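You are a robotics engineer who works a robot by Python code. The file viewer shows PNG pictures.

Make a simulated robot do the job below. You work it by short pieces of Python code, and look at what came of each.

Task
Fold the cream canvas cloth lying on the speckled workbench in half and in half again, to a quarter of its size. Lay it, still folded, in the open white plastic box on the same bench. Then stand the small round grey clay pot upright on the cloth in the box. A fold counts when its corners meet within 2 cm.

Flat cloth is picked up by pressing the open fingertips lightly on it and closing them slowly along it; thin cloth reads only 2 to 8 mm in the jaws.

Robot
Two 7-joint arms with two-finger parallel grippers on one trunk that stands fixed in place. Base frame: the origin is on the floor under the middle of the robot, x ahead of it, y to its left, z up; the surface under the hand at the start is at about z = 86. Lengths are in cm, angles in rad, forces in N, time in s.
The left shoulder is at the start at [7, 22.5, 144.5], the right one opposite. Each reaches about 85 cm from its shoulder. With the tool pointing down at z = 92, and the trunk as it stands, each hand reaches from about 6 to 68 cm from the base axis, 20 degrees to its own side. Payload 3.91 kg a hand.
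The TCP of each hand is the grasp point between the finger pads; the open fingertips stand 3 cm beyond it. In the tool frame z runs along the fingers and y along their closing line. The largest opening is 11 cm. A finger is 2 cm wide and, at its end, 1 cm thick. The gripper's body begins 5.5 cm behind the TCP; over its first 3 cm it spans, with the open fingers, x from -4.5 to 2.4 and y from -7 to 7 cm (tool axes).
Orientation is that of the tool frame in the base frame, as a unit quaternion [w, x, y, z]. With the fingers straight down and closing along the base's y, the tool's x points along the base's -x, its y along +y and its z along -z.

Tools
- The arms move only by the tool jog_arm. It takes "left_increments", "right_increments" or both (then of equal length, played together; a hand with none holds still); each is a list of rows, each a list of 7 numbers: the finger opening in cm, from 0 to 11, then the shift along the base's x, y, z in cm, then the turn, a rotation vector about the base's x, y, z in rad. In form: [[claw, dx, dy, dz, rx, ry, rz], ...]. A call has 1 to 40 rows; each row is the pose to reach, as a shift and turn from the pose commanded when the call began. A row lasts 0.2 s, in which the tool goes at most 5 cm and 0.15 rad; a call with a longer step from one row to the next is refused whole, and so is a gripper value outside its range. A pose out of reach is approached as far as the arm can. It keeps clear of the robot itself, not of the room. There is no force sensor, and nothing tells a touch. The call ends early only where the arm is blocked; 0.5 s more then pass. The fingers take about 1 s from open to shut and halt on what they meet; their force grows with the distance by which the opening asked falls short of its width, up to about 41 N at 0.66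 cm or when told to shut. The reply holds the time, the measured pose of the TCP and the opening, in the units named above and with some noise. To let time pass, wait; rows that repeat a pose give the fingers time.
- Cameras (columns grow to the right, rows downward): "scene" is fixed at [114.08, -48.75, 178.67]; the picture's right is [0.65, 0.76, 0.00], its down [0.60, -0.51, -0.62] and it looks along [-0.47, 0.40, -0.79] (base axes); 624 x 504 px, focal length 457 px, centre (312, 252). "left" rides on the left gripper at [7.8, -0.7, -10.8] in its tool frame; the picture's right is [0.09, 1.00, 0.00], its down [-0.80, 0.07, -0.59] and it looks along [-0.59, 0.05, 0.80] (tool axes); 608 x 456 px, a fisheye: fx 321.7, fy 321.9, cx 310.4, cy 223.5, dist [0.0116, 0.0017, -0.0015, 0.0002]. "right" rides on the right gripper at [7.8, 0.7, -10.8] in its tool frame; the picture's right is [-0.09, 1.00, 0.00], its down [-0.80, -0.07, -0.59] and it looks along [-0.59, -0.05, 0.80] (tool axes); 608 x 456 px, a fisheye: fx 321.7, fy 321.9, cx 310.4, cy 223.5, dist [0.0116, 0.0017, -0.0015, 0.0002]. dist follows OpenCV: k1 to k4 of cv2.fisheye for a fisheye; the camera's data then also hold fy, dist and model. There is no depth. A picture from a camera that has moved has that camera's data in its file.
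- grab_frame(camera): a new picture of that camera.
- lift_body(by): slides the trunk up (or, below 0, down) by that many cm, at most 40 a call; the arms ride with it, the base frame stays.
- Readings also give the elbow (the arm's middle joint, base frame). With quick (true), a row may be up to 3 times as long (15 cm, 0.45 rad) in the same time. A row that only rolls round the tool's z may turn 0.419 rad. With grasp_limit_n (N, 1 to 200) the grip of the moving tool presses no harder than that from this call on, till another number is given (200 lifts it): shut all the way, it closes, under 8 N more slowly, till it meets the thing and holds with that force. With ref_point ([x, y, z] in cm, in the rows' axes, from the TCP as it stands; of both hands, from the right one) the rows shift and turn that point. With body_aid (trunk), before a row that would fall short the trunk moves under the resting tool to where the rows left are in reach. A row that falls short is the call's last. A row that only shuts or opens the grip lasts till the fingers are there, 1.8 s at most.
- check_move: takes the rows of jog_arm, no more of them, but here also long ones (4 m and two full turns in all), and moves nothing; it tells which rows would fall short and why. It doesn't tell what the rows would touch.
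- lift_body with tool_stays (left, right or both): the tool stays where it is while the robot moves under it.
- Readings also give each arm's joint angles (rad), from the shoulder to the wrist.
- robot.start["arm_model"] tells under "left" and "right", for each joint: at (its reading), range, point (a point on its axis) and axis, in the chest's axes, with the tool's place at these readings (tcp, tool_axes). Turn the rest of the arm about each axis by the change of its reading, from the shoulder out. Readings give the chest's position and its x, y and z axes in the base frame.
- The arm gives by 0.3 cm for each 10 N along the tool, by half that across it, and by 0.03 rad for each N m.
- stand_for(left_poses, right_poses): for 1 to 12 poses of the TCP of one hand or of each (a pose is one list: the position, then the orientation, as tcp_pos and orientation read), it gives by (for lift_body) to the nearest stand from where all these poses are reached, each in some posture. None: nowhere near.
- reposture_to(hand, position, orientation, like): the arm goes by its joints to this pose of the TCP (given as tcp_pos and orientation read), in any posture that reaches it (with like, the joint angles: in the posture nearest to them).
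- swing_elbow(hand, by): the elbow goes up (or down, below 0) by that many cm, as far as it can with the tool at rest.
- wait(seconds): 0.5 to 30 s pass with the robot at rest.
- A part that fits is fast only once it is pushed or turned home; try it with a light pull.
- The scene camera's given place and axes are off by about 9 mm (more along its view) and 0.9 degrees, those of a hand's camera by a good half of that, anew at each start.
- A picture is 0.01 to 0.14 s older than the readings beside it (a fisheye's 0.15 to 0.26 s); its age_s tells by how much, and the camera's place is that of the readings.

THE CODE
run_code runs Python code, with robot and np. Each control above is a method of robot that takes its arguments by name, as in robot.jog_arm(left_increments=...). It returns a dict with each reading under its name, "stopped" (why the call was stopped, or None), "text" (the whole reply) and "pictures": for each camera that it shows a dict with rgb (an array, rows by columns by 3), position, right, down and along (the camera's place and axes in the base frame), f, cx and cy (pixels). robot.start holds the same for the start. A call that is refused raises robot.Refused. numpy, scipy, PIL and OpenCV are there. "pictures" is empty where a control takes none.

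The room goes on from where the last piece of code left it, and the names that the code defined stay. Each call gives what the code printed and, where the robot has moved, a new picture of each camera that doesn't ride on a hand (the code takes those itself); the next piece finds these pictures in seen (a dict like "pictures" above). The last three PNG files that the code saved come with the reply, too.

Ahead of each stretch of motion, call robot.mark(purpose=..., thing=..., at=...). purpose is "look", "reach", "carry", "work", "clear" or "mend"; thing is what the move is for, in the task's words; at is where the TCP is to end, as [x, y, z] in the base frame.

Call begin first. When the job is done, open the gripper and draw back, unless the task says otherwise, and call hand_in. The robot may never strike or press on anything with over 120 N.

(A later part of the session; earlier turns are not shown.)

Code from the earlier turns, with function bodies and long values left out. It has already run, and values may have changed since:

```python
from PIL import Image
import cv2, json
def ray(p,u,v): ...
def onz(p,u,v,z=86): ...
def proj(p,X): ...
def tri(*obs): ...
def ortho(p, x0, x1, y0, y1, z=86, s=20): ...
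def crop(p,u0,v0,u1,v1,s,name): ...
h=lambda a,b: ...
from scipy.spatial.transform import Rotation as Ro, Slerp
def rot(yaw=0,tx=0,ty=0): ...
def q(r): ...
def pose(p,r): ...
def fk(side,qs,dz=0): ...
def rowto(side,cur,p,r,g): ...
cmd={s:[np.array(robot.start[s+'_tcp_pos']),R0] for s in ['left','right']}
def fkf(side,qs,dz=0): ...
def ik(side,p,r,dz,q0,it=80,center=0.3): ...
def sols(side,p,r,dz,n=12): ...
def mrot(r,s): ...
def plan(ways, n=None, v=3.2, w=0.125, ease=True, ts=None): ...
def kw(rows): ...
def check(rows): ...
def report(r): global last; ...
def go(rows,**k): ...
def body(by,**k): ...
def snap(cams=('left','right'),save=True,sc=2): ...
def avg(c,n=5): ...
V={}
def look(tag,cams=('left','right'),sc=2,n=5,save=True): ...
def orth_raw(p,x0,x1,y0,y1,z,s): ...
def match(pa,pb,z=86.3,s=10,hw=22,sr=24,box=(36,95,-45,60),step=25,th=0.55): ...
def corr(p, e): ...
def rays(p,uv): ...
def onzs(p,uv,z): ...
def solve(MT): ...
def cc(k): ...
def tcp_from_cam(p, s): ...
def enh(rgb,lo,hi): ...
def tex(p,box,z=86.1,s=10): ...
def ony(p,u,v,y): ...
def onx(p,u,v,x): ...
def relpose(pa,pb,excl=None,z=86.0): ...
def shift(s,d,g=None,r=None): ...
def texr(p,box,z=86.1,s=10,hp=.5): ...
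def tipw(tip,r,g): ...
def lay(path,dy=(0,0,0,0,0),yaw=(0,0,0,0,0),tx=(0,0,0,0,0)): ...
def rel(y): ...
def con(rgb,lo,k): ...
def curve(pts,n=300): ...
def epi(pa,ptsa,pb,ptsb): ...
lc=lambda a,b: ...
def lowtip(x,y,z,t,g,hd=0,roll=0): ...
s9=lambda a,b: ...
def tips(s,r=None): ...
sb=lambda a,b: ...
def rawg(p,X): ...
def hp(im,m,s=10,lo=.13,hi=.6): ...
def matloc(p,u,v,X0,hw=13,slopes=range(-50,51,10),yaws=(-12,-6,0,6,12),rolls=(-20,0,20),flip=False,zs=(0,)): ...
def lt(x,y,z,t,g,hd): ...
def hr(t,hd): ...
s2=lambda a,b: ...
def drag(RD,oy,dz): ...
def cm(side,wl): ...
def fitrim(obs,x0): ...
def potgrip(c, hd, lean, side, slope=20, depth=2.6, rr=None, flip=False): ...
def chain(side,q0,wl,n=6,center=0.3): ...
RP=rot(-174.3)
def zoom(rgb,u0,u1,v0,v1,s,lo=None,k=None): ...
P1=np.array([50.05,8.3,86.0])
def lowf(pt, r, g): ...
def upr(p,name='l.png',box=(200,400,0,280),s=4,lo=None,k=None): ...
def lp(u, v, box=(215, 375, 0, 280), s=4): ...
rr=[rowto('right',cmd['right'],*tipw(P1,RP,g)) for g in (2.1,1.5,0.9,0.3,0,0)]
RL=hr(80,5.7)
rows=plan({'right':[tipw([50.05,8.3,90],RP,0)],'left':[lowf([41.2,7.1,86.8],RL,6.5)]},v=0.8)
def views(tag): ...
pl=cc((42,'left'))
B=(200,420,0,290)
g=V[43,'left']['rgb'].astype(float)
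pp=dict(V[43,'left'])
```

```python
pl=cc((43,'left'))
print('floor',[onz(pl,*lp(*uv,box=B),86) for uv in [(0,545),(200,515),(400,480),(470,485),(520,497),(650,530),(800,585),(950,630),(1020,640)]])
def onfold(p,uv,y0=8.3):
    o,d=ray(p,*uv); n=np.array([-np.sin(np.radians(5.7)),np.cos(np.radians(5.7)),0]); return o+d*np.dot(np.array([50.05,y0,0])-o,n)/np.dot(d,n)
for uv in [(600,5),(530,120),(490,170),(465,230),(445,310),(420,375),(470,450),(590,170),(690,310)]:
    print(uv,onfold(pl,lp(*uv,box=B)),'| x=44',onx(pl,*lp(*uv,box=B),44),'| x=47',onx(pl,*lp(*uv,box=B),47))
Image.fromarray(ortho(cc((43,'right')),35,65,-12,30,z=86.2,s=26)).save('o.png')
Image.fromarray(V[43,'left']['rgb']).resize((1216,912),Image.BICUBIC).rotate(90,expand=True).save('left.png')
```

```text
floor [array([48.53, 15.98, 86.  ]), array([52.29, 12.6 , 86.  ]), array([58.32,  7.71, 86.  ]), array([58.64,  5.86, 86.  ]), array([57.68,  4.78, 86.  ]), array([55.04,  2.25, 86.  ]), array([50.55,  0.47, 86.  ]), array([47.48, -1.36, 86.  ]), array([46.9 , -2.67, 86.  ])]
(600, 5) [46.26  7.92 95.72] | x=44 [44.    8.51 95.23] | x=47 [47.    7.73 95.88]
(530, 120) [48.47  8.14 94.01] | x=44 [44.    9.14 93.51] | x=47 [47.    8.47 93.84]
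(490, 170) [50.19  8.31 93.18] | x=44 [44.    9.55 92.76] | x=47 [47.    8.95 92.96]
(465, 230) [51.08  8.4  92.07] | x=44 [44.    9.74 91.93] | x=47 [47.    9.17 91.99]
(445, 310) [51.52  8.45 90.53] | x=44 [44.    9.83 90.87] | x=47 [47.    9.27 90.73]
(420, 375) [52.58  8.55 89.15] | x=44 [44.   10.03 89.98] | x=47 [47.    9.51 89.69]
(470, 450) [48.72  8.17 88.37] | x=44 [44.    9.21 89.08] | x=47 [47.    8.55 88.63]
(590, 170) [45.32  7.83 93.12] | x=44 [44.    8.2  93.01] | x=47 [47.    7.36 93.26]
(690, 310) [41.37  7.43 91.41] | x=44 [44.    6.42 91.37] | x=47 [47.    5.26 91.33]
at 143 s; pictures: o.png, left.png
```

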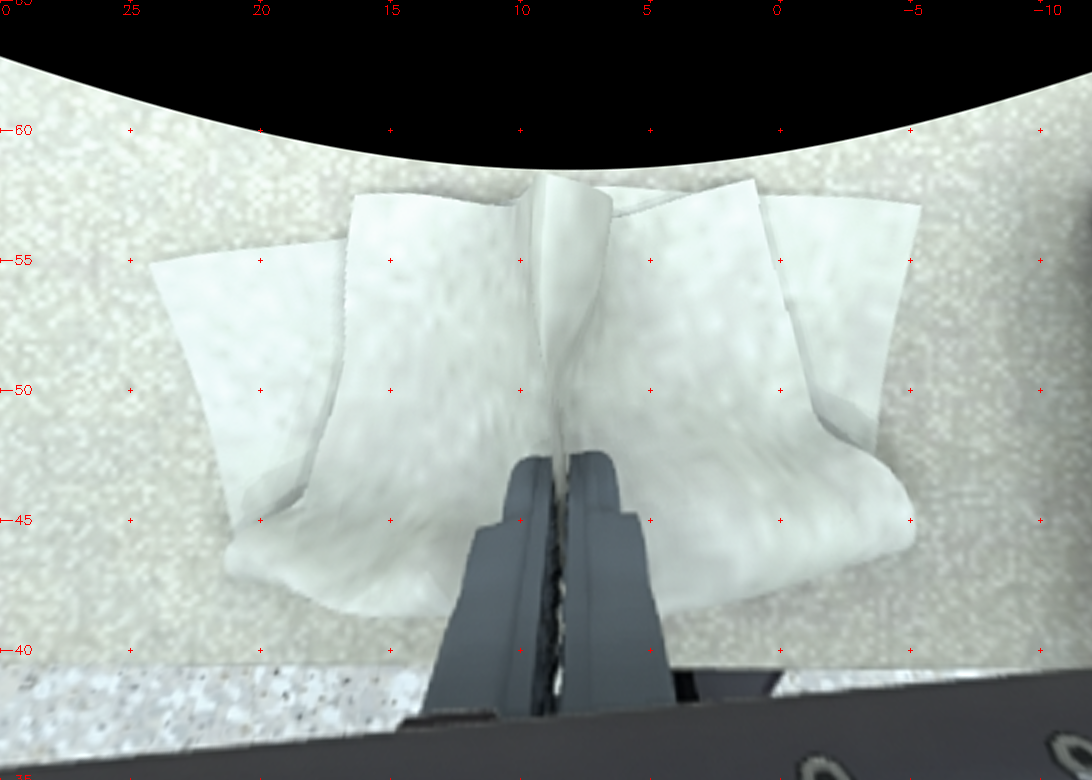

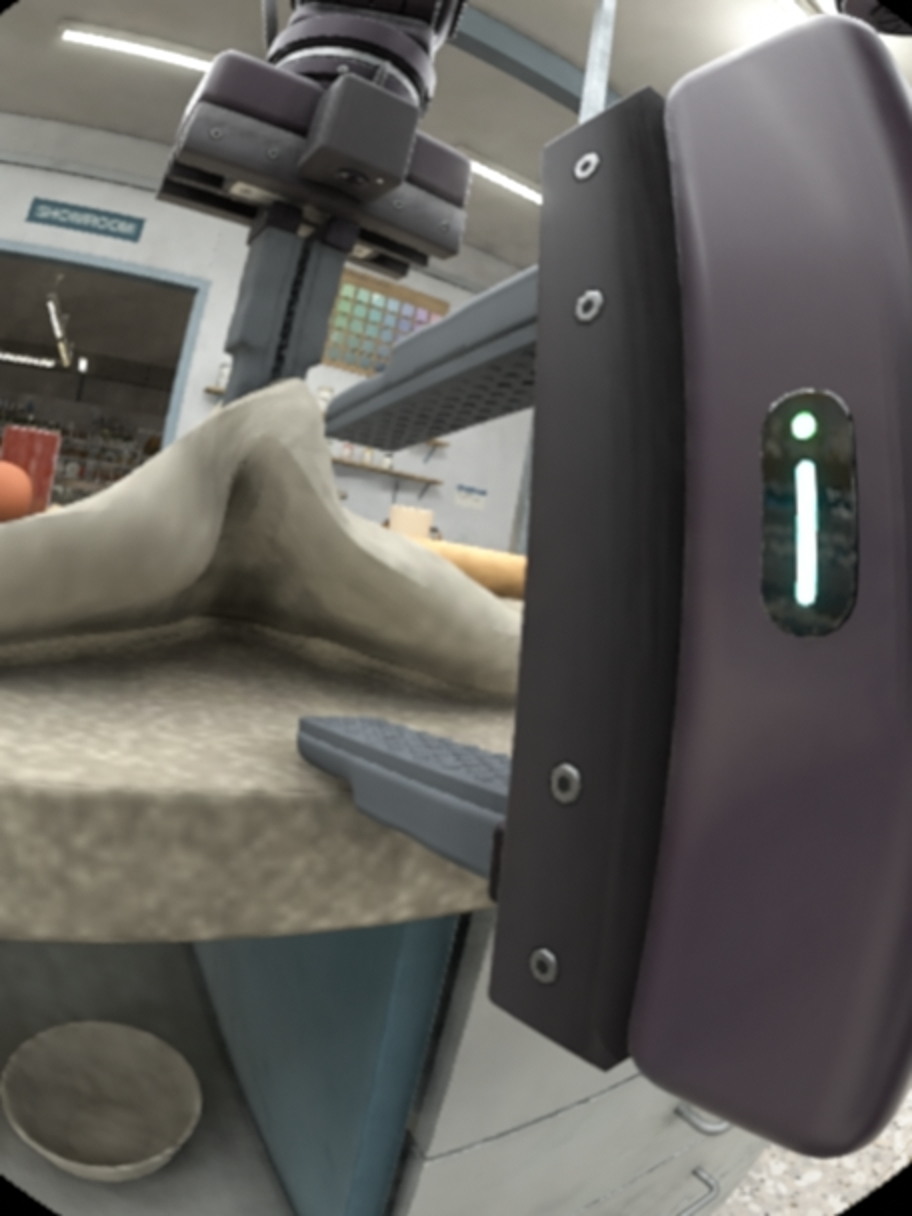

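```python
def blr(th,rho,hd=5.7):
    H=np.array([np.cos(np.radians(hd)),np.sin(np.radians(hd)),0]); N=np.array([-H[1],H[0],0]); Z=np.array([0,0,1.])
    t,p_=np.radians([th,rho]); z=np.cos(t)*H-np.sin(t)*Z; U=np.sin(t)*H+np.cos(t)*Z
    x=np.cos(p_)*N+np.sin(p_)*U
    return Ro.from_matrix(np.stack([x,np.cross(z,x),z],1))
def blade(pt,th,rho,g=11,hd=5.7):
    r=blr(th,rho,hd); return (np.array(pt,float)-r.apply([0,g/2+.5,3]),r,g)
def bladetip(r=None):
    r=r or last; return np.array(r['left_tcp_pos'])+mrot(r,'left').apply([0,r['left_opening']/2+.5,3])
OFFL=np.array([-0.15,0.05,0.3])
wl=[tipw([39.8,9.5,92.3],blr(13,45),9),blade(np.array([40,7.9,88.6])-OFFL,17,108),blade(np.array([42.5,8.2,87.75])-OFFL,17,115)]
rows=plan({'left':wl},v=3,w=0.135)
t=check(rows)
print(cm('left',wl+[blade([50.5,9,87.5],17,115),blade([50.5,8.5,92],5,92),blade([50.5,8.4,102],-5,90)]))
chain('left',np.array(last['left_joint angles']),wl+[blade([50.5,9,87.5],17,115),blade([50.5,8.5,92],5,92),blade([50.5,8.4,102],-5,90)])
```

```text
17 rows: left hand would fall short: row 15, 16, 17 (row 15: joint 5, 7 at its end (1 is at the shoulder); short by 0.0 cm and 0.052 rad; another posture of the arm reaches the last pose; with body_aid the robot looks for a place from which the rows are in reach)
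left hand would fall short: row 2, 3 (row 2: joint 5, 7 at its end (1 is at the shoulder); short by 0.1 cm and 0.052 rad; another posture of the arm reaches the last pose; with body_aid the robot looks for a place from which the rows are in reach)
   [36.9  9.2 93. ] q [-0.44  0.27 -0.89  1.83  1.02  0.04 -2.26] err 0.00 margin 0.45 el [ -4.36  29.08 107.46]
   [37.3 13.3 91. ] q [-0.06  0.57 -1.34  1.79  1.35 -0.31 -3.  ] err 1.64 margin 0.00 el [  5.8   37.   108.21]
   [40.  13.3 90.8] q [ 0.18  0.59 -1.55  1.72  1.44 -0.47 -3.  ] err 2.22 margin 0.00 el [ 11.4   37.38 108.77]
   [47.8 14.2 90.8] q [ 0.34  0.59 -1.52  1.62  1.24 -0.59 -2.95] err 1.73 margin 0.05 el [ 15.7   37.45 109.94]
   [46.9 14.2 92.5] q [ 0.01  0.46 -1.12  1.58  1.17 -0.13 -2.72] err 0.00 margin 0.28 el [  8.08  34.16 106.82]
   [ 46.9  14.1 101.7] q [-0.08  0.47 -0.99  1.82  1.14  0.01 -2.88] err 0.00 margin 0.12 el [  5.8   34.64 107.04]
at 143 s; pictures: scene
```

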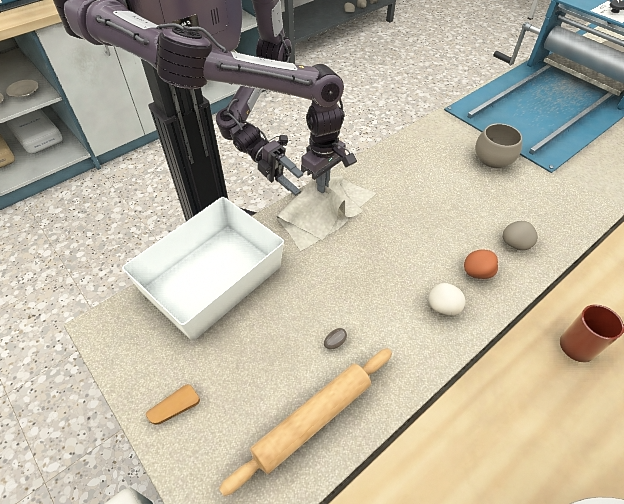

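```python
def blade(pt,th,rho,g=11,hd=5.7):
    r=blr(th,rho,hd); return (np.array(pt,float)-r.apply([0,-(g/2+.5),3]),r,g)
def bladetip(r=None):
    r=r or last; return np.array(r['left_tcp_pos'])+mrot(r,'left').apply([0,-(r['left_opening']/2+.5),3])
print(bladetip())
wl=[blade(np.array([40.3,7.5,87.6])-OFFL,14,35,8.5),blade(np.array([41.2,7.65,87.75])-OFFL,17,62),blade(np.array([44.5,7.95,87.7])-OFFL,17,65)]
rows=plan({'left':wl},v=2.6,w=0.13)
t=check(rows)
t2=cm('left',wl+[blade([50.5,8.6,87.5],17,65),blade([50.5,8.5,92],5,88),blade([50.5,8.4,102],-5,90)]); print(t2)
chain('left',np.array(last['left_joint angles']),wl+[blade([50.5,8.6,87.5],17,65),blade([50.5,8.5,92],5,88),blade([50.5,8.4,102],-5,90)])
if 'every row' in t and 'every row' in t2:
    robot.mark(purpose='reach',thing='cream canvas cloth',at=[float(v) for v in wl[-1][0]])
    r=go(rows); print(bladetip())
    def views(tag):
        look(tag,('left','right'))
        V[tag,'scene']=avg('scene',12)
        zoom(V[tag,'scene']['rgb'],250,400,130,262,7,40,1.25).save('z.png')
    views(44)
```

```text
[40.95  7.16 86.5 ]
12 rows: every row is in reach
every row is in reach
   [38.8  4.5 91.8] q [-0.36  0.12 -0.91  1.69  1.02  0.04 -2.12] err 0.00 margin 0.45 el [ -2.53  24.57 106.06]
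   [39.8  2.1 91. ] q [-0.25  0.09 -1.01  1.61  1.1  -0.07 -2.57] err 0.00 margin 0.37 el [  0.51  23.58 105.16]
   [43.1  2.3 90.7] q [-0.14  0.1  -1.03  1.54  1.11 -0.15 -2.56] err 0.00 margin 0.36 el [  3.84  23.86 104.63]
   [48.9  3.  90.8] q [ 0.05  0.13 -1.06  1.44  1.08 -0.29 -2.45] err 0.00 margin 0.39 el [  9.38  24.53 104.59]
   [48.1  2.2 92.5] q [ 0.07  0.1  -1.14  1.33  1.2  -0.08 -2.79] err 0.00 margin 0.22 el [  9.84  23.57 104.58]
   [ 48.1   2.1 101.7] q [ 0.05  0.14 -1.13  1.56  1.23  0.02 -3.  ] err 0.07 margin 0.00 el [  9.41  24.72 104.61]
t 145.6 stopped None chest [0.48, 0.01, 134.05]
left pos [42.98, 2.38, 90.87] err [-0.09  0.1   0.17] roterr(deg) [-0.17 -0.11  0.21] open 10.85 q [-0.056, 0.155, -1.157, 1.55, 1.215, -0.241, -2.515] el [6.23, 25.23, 104.37]
right pos [50.09, 8.21, 97.01] err [ 0.04 -0.09  0.01] roterr(deg) [ 0.01 -0.11 -0.08] open 0.22 q [1.553, -0.173, -1.965, 1.033, -1.22, 0.176, -0.429] el [36.01, -15.28, 132.76]
[44.56  7.93 87.58]
at 146 s; pictures: scene, left.png, right.png, z.png
```

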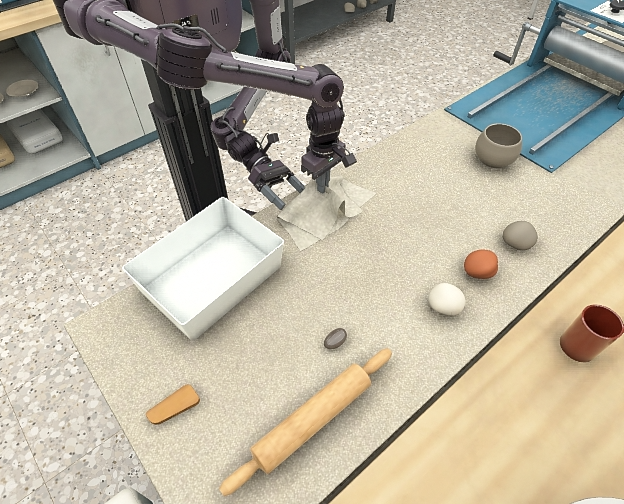

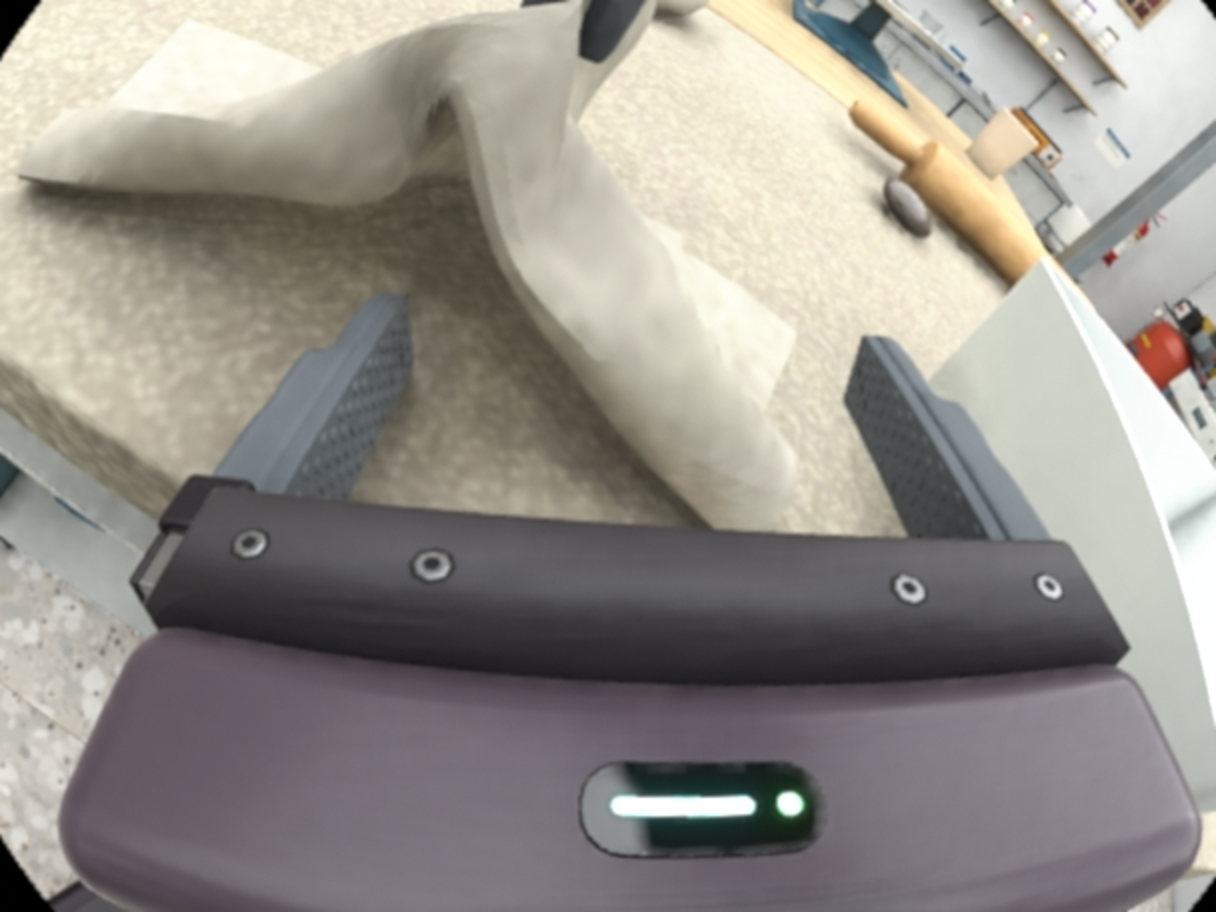

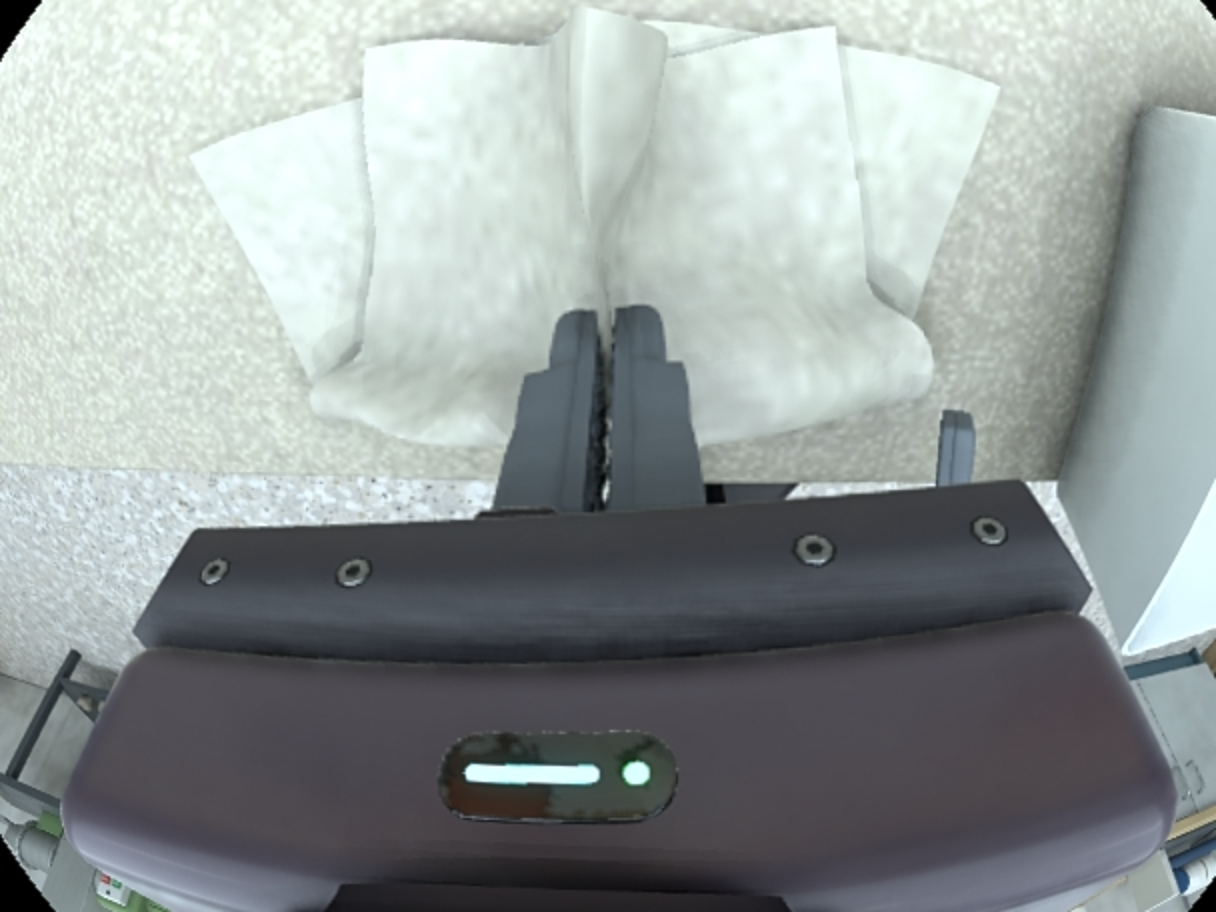

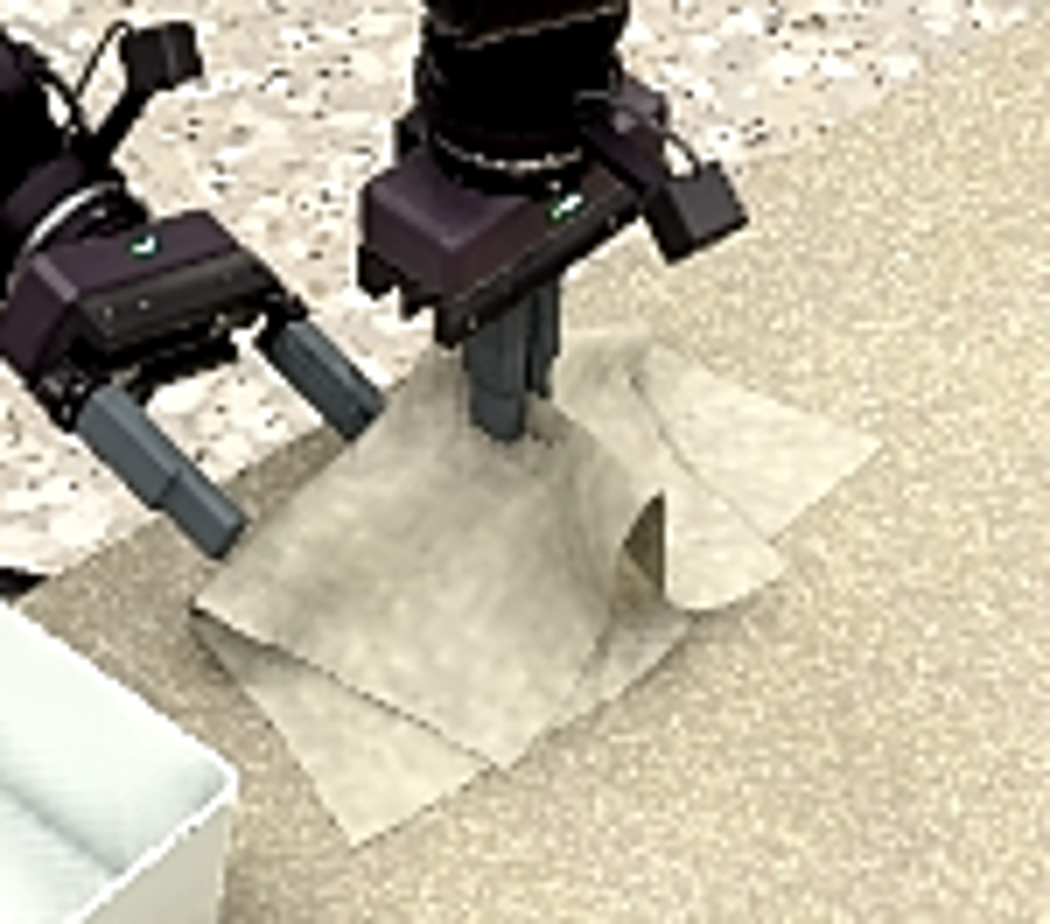

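```python
pa=cc((43,'left')); pb=cc((44,'left'))
for nm,ua,ub in [('groove top',(530,120),(455,92)),('slit',(487,180),(447,100))]:
    print(nm,tri([pa,pb],[lp(*ua,box=B),h(*ub)]) if False else '', )
def tri2(p1,u1,p2,u2):
    o1,d1=ray(p1,*u1); o2,d2=ray(p2,*u2)
    t=np.linalg.lstsq(np.stack([d1,-d2],1),o2-o1,rcond=None)[0]; a=o1+t[0]*d1; b=o2+t[1]*d2
    return (a+b)/2,round(float(np.linalg.norm(a-b)),2)
print(tri2(pa,lp(530,120,box=B),pb,h(455,92)),tri2(pa,lp(487,180,box=B),pb,h(447,100)))
def drawblade(p,pose,sc=2,img=None,col=(255,0,0)):
    im=img if img is not None else np.array(Image.fromarray(p['rgb']).resize((608*sc,456*sc),Image.BICUBIC))
    P_,r_,g_=pose
    for x in (-1,1):
        for yy in (0,1):
            pts=np.array([P_+r_.apply([x,-(g_/2+yy*(1 if z>0 else 1.5)),z]) for z in np.linspace(3,-5.5,18)])
            uv=(proj(p,pts)+.5)*sc
            cv2.polylines(im,[uv.round().astype(np.int32)],False,col,1)
    return im
ps=blade([50.6,8.6,87.6],17,65)
im=drawblade(pb,ps); Image.fromarray(im[0:500,150:800]).resize((1300,1000),Image.BICUBIC).save('left.png')
im=drawblade(pa,ps,sc=4); Image.fromarray(im[0:1160,800:1680]).rotate(90,expand=True).save('l.png')
```

```text
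groove top 
slit 
(array([45.52,  8.74, 93.63]), 0.15) (array([46.5 ,  9.07, 92.78]), 0.01)
at 146 s; pictures: left.png, l.png
```

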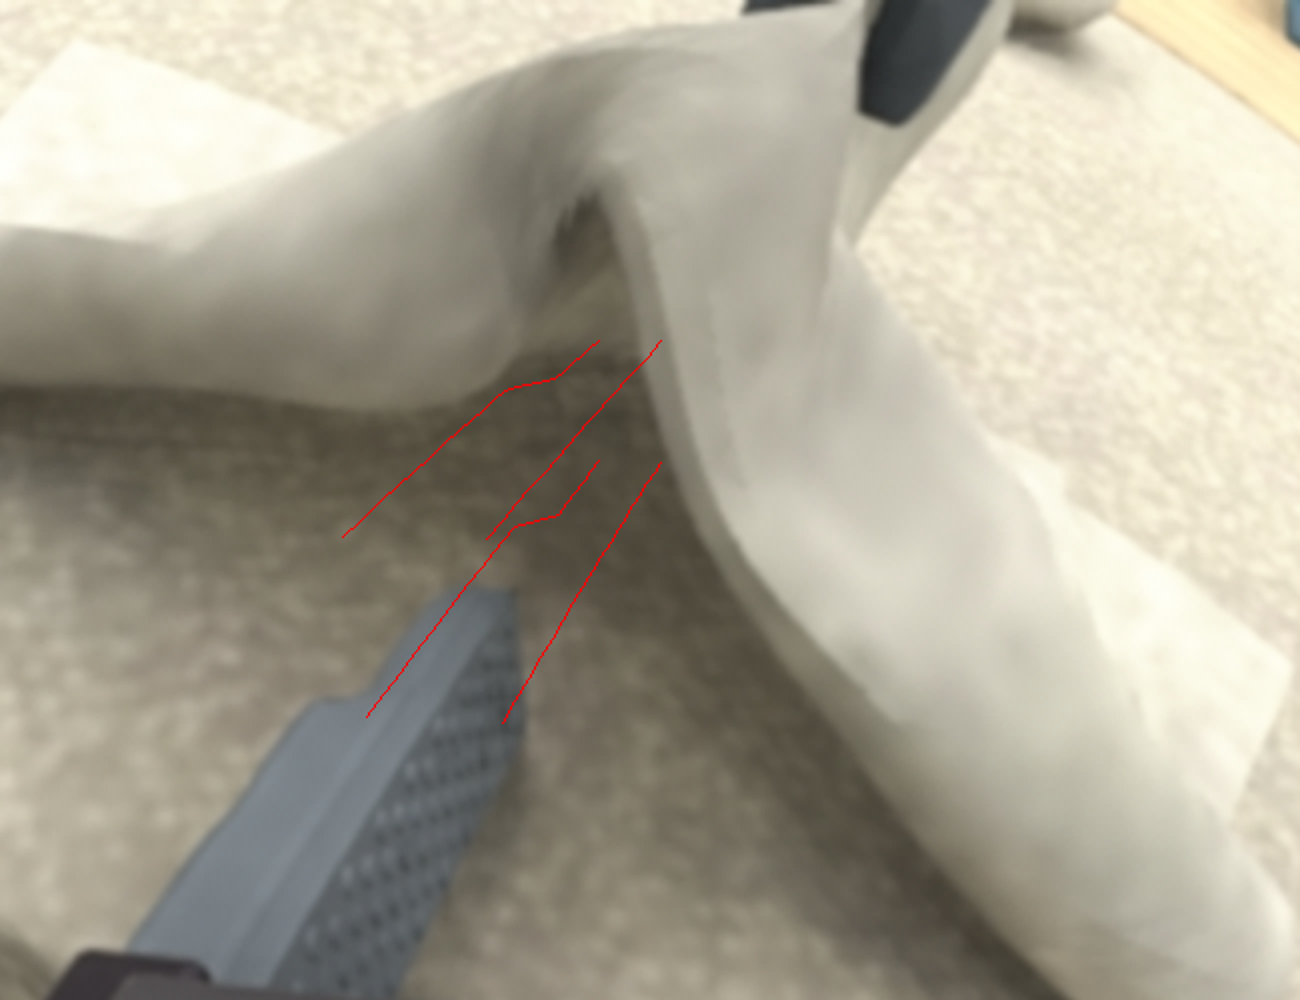

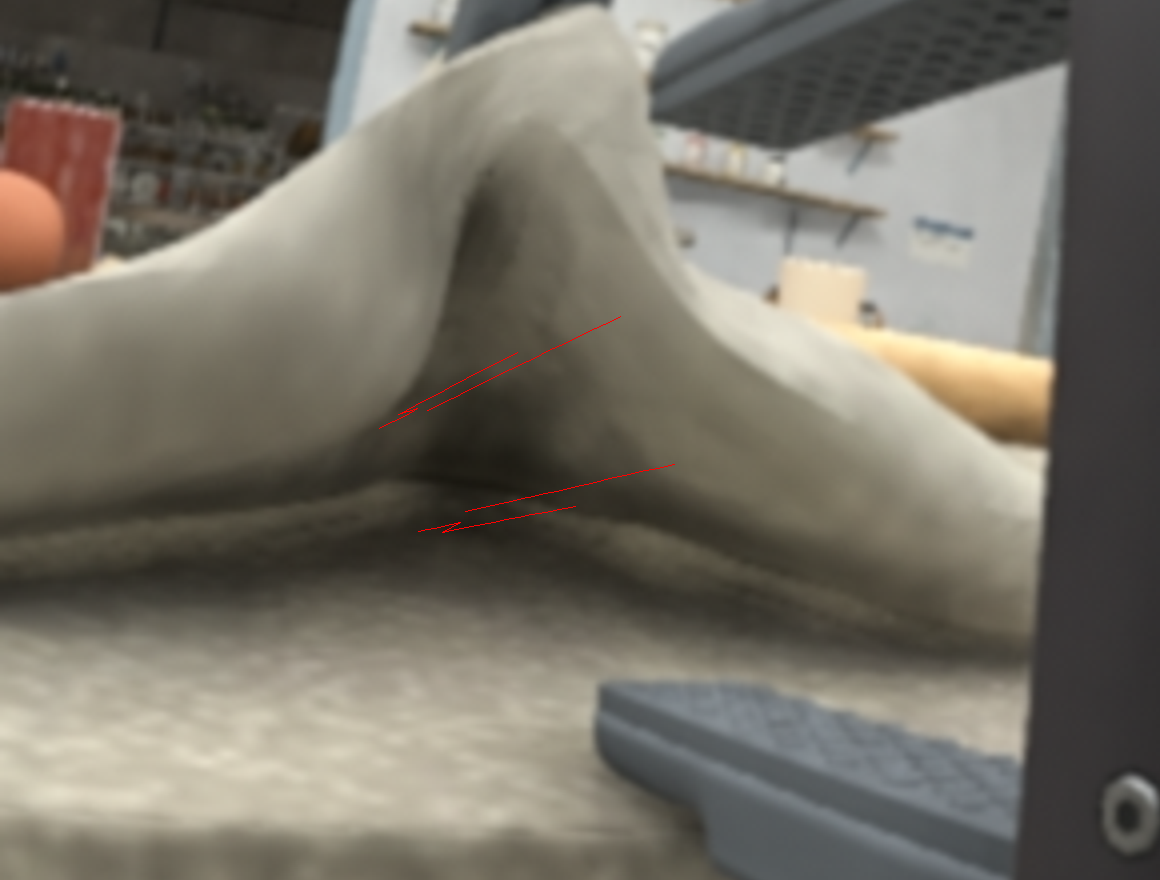

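```python
OFFL=np.array([-0.1,0.08,0.15])
wl=[blade(np.array([48,8.2,87.55])-OFFL,17,67),blade(np.array([50.4,8.7,87.6])-OFFL,15,74)]
rows=plan({'left':wl},v=1.3,w=0.06)
robot.mark(purpose='reach',thing='cream canvas cloth',at=[float(v) for v in wl[-1][0]])
r=go(rows); print(bladetip()); views(45)
```

```text
t 147.5 stopped None chest [0.53, 0.02, 134.05]
left pos [48.62, 2.52, 89.95] err [ 0.   -0.12  0.13] roterr(deg) [-0.16 -0.16 -0.01] open 10.85 q [0.066, 0.12, -1.122, 1.393, 1.133, -0.258, -2.567] el [10.0, 24.44, 104.23]
right pos [50.11, 8.22, 97.0] err [ 0.06 -0.08  0.  ] roterr(deg) [ 0.01 -0.11 -0.08] open 0.22 q [1.553, -0.173, -1.965, 1.033, -1.22, 0.176, -0.428] el [36.01, -15.28, 132.76]
[50.52  8.43 87.58]
at 147 s; pictures: scene, left.png, right.png, z.png
```

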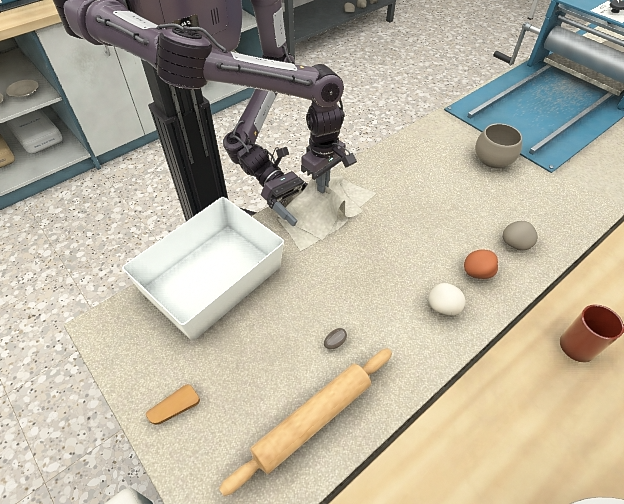

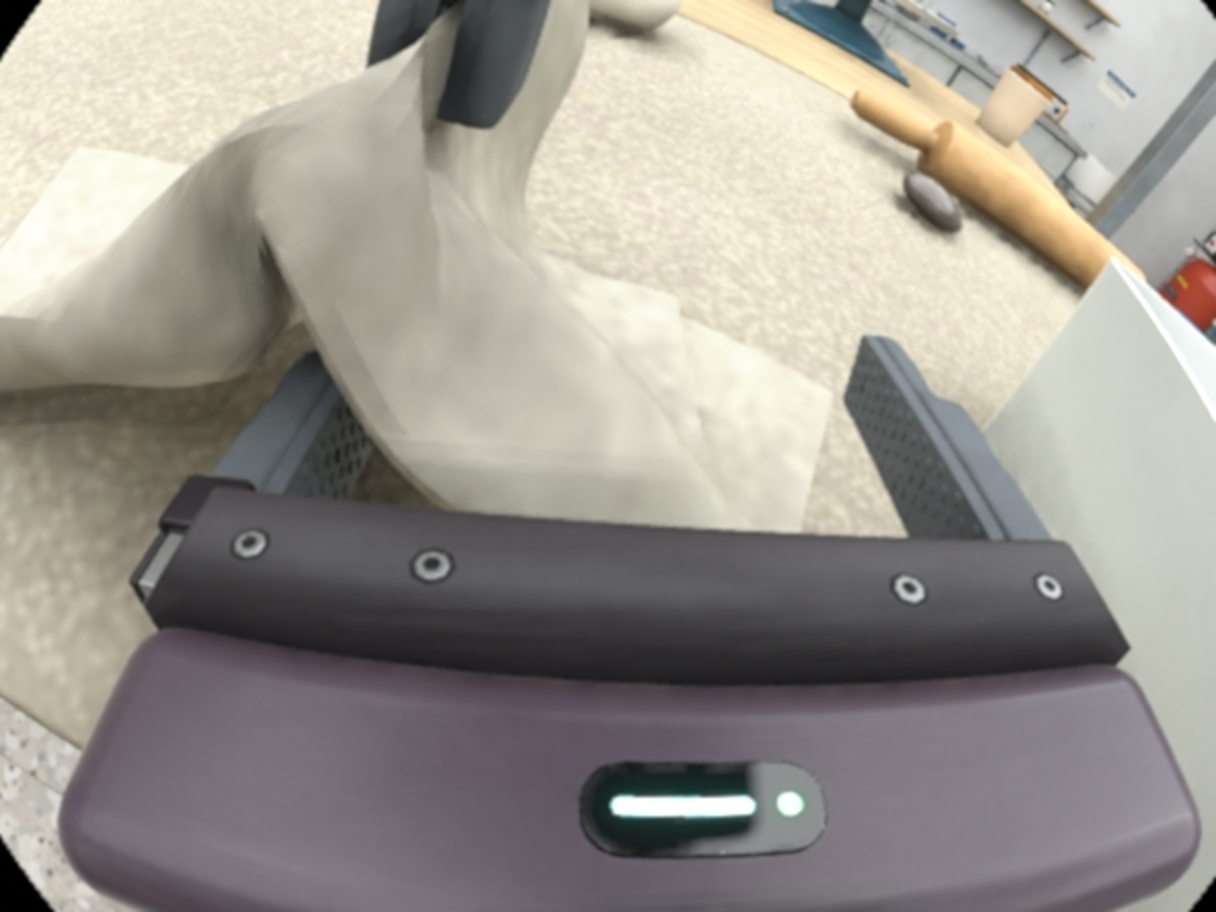

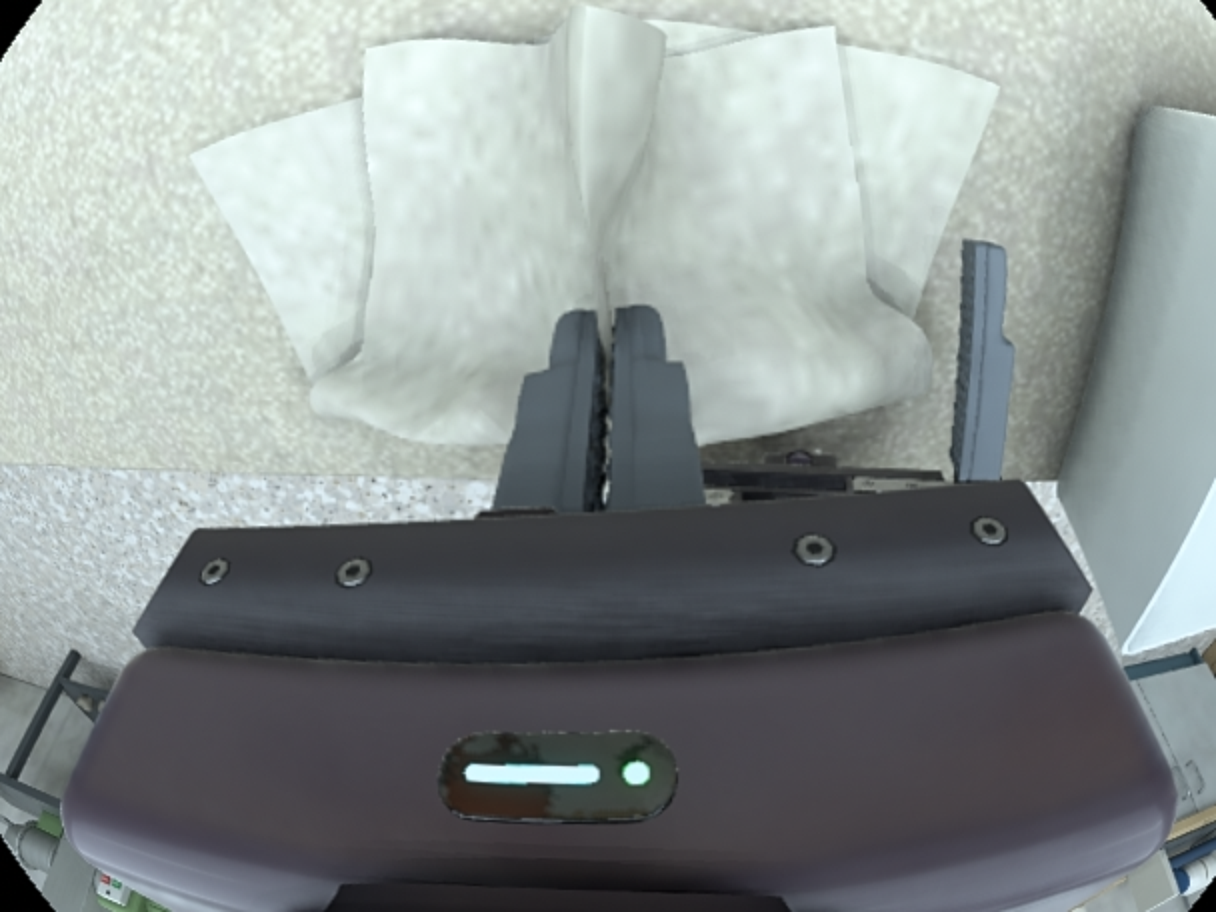

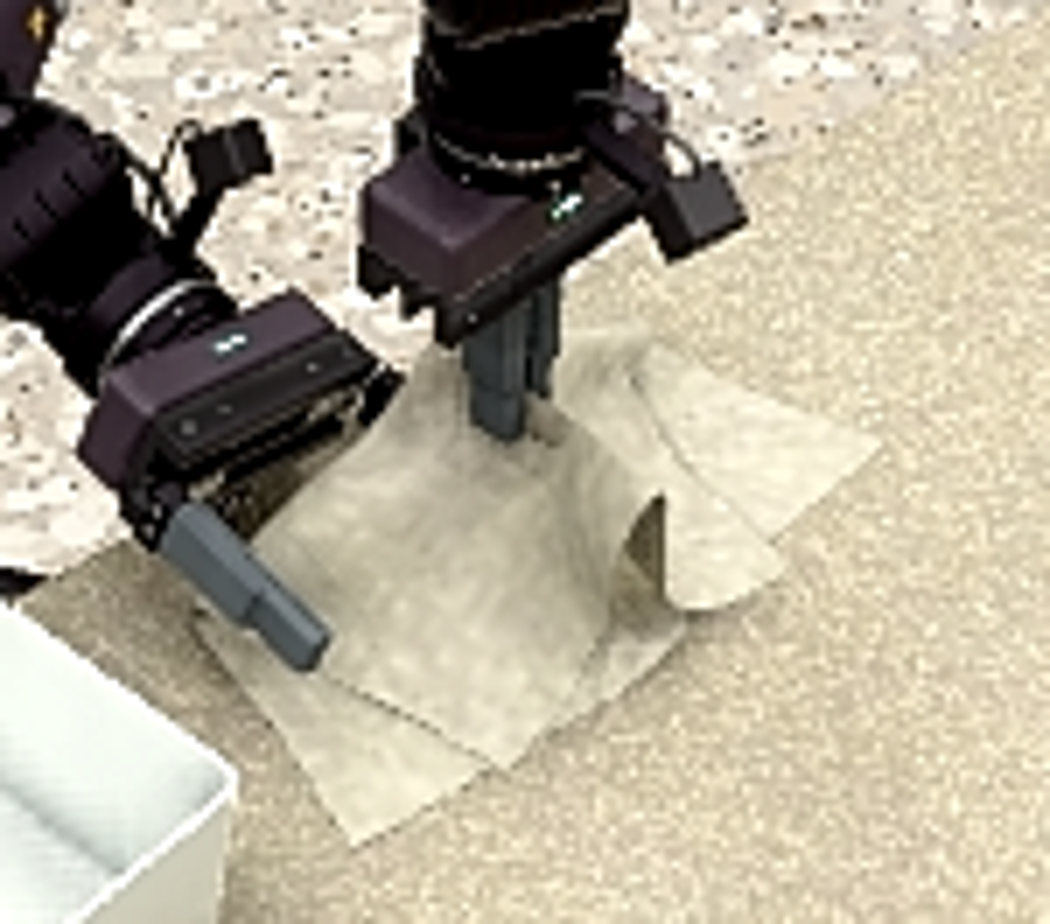

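```python
OFFL=np.array([0.0,-0.15,0.1])
wl=[blade(np.array([50.6,9.1,88.7])-OFFL,12,80),blade(np.array([50.3,9.0,90.5])-OFFL,5,86),blade(np.array([49.9,8.6,92.0])-OFFL,0,89)]
rows=plan({'left':wl},v=0.9,w=0.07)
t=check(rows)
if 'every row' in t:
    robot.mark(purpose='work',thing='cream canvas cloth',at=[float(v) for v in wl[-1][0]])
    r=go(rows); print(bladetip()); views(46)
```

```text
8 rows: every row is in reach
t 149.3 stopped None chest [0.52, 0.01, 134.05]
left pos [47.35, 2.43, 92.1] err [-0.16 -0.05  0.1 ] roterr(deg) [ 0.03 -0.11  0.14] open 10.85 q [0.098, 0.098, -1.23, 1.255, 1.302, -0.019, -2.73] el [10.6, 23.51, 104.07]
right pos [50.11, 8.21, 97.02] err [ 0.06 -0.09  0.02] roterr(deg) [ 0.01 -0.11 -0.08] open 0.22 q [1.553, -0.173, -1.965, 1.033, -1.22, 0.176, -0.428] el [36.01, -15.28, 132.76]
[49.73  8.63 92.  ]
at 150 s; pictures: scene, left.png, right.png, z.png
```

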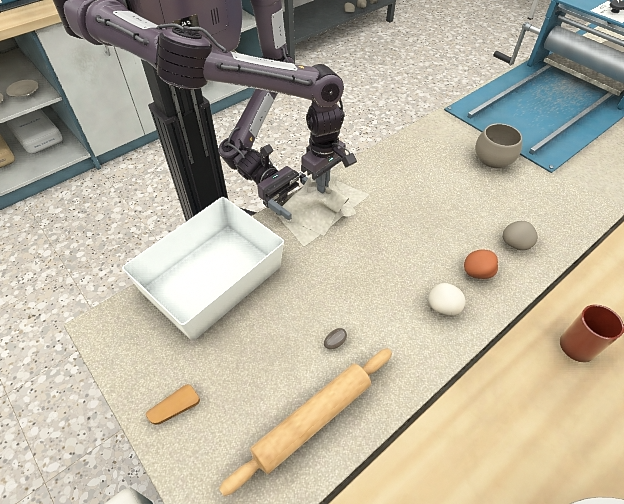

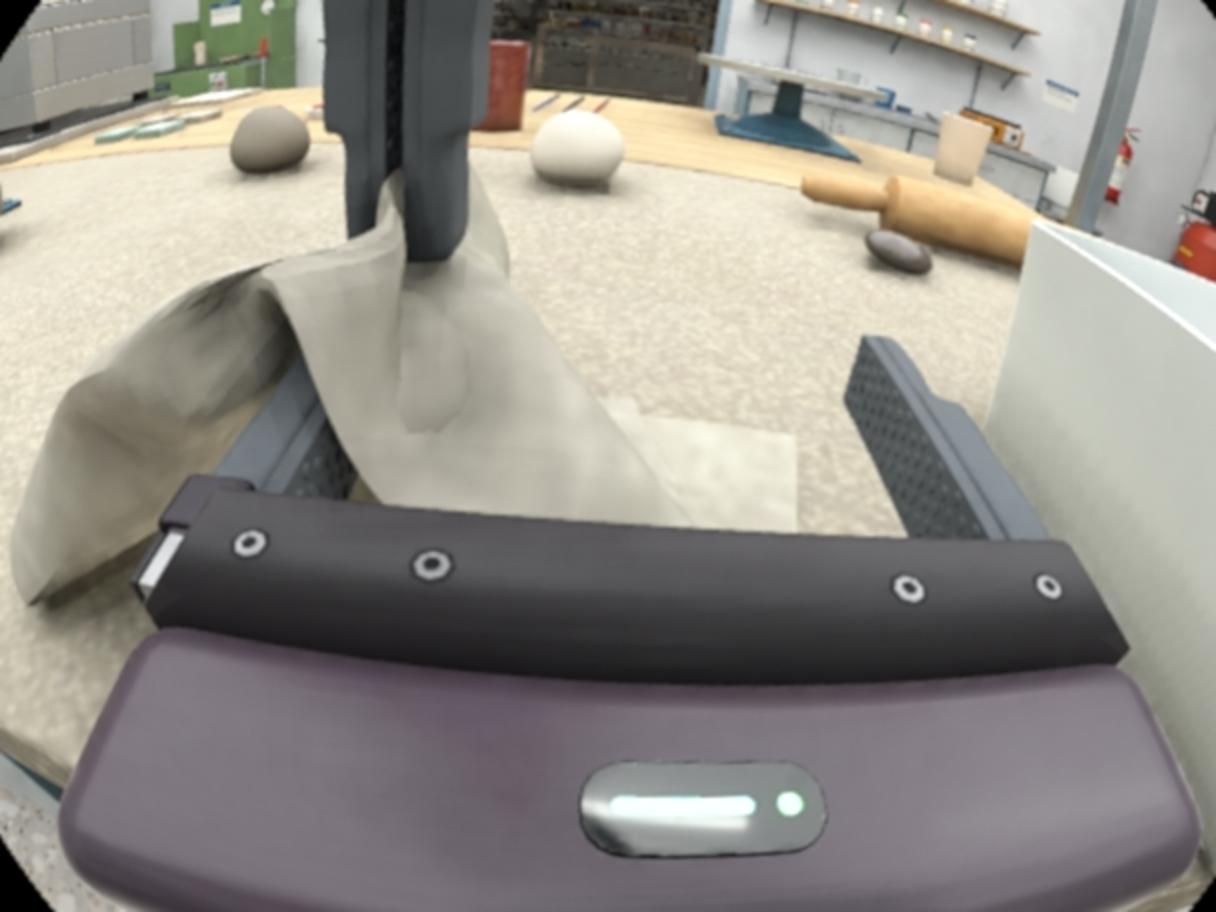

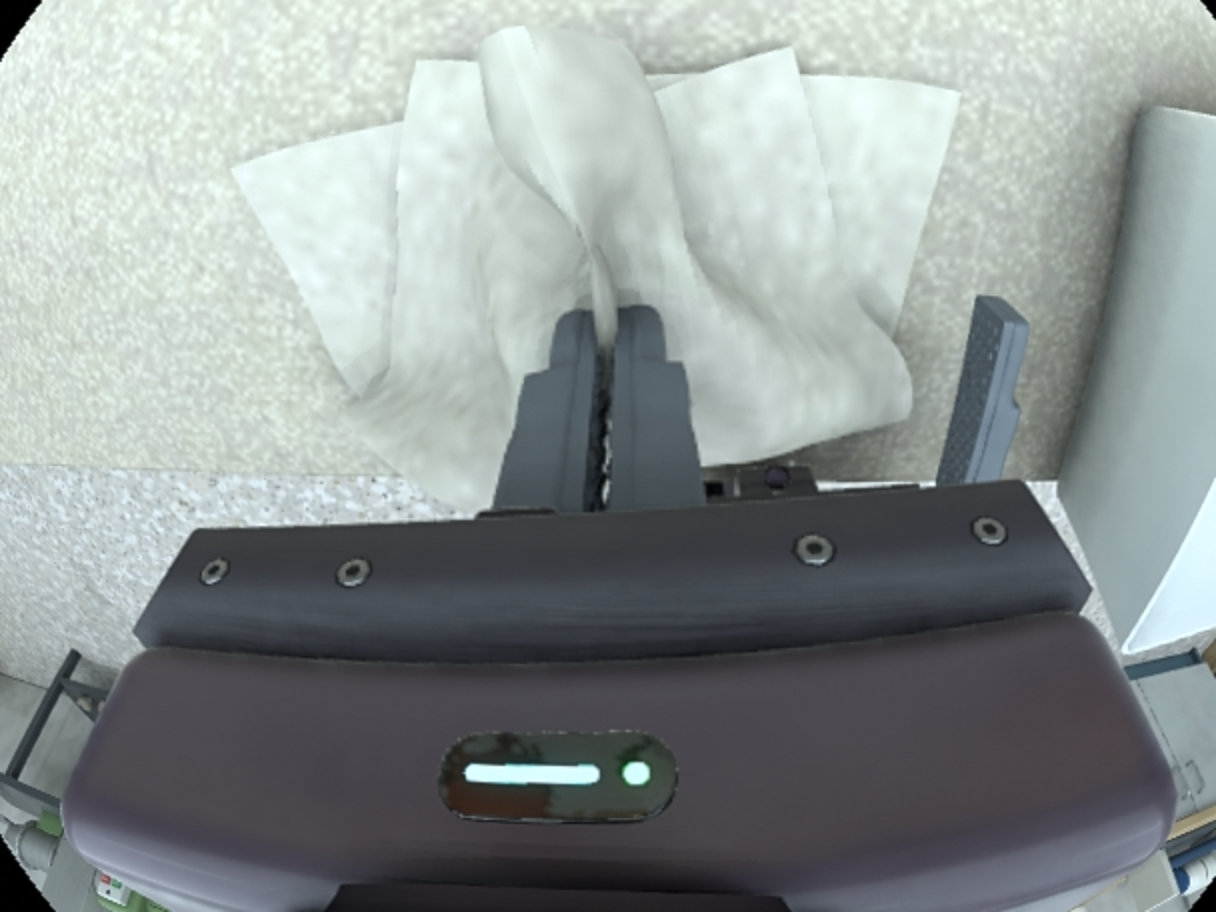

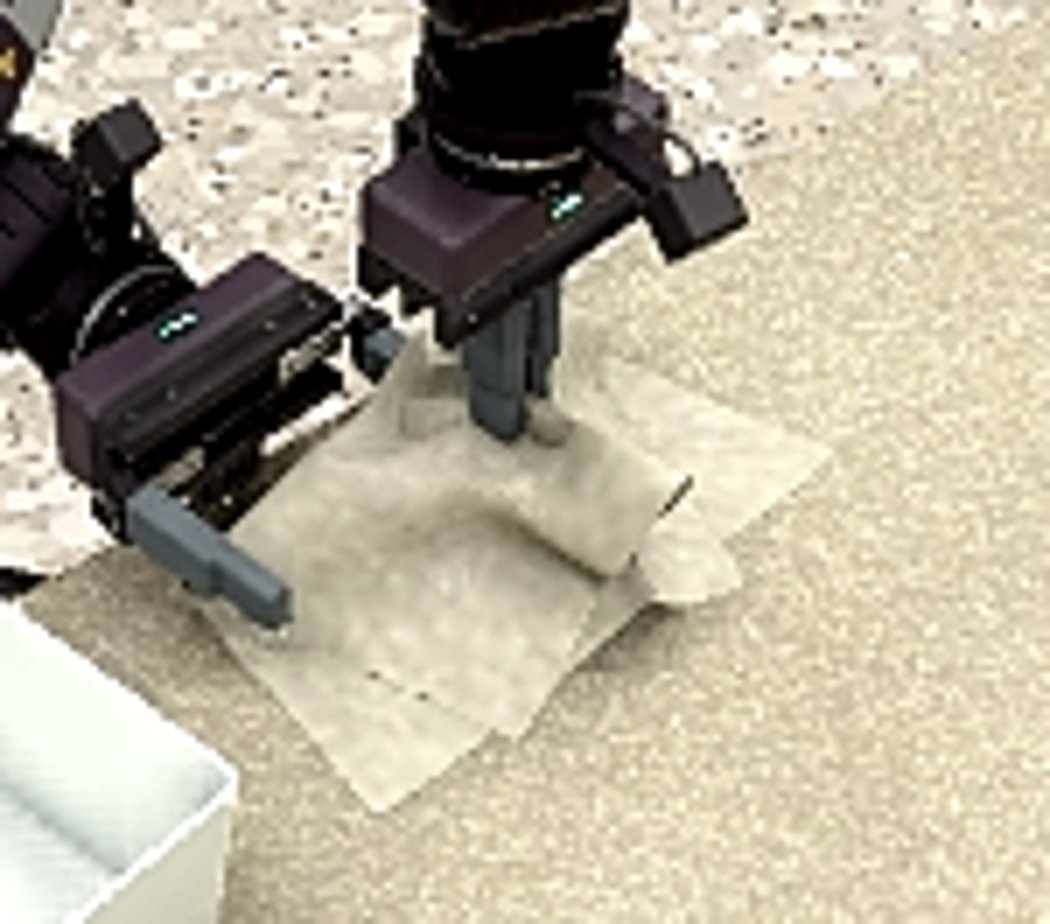

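```python
wl=[blade(np.array([50.0,8.5,98.3])-OFFL,0,89)]
rows=plan({'left':wl,'right':[tipw([50.05,8.3,100],RP,0)]},v=1.1)
t=check(rows)
if 'every row' in t:
    robot.mark(purpose='work',thing='cream canvas cloth',at=[50.05,8.3,103])
    r=go(rows); print(bladetip()); views(47)
```

```text
8 rows: every row is in reach
t 151.4 stopped None chest [0.51, 0.06, 133.7]
left pos [47.6, 2.49, 98.47] err [-0.01  0.11  0.17] roterr(deg) [-0.06  0.05  0.06] open 10.85 q [0.11, 0.178, -1.244, 1.543, 1.321, -0.115, -2.927] el [10.7, 25.73, 104.07]
right pos [50.1, 8.3, 102.88] err [ 0.05  0.   -0.12] roterr(deg) [ 0.01 -0.11 -0.08] open 0.22 q [1.707, -0.147, -1.946, 1.14, -1.262, 0.281, -0.365] el [36.14, -16.33, 137.42]
[49.99  8.69 98.36]
at 153 s; pictures: scene, left.png, right.png, z.png
```

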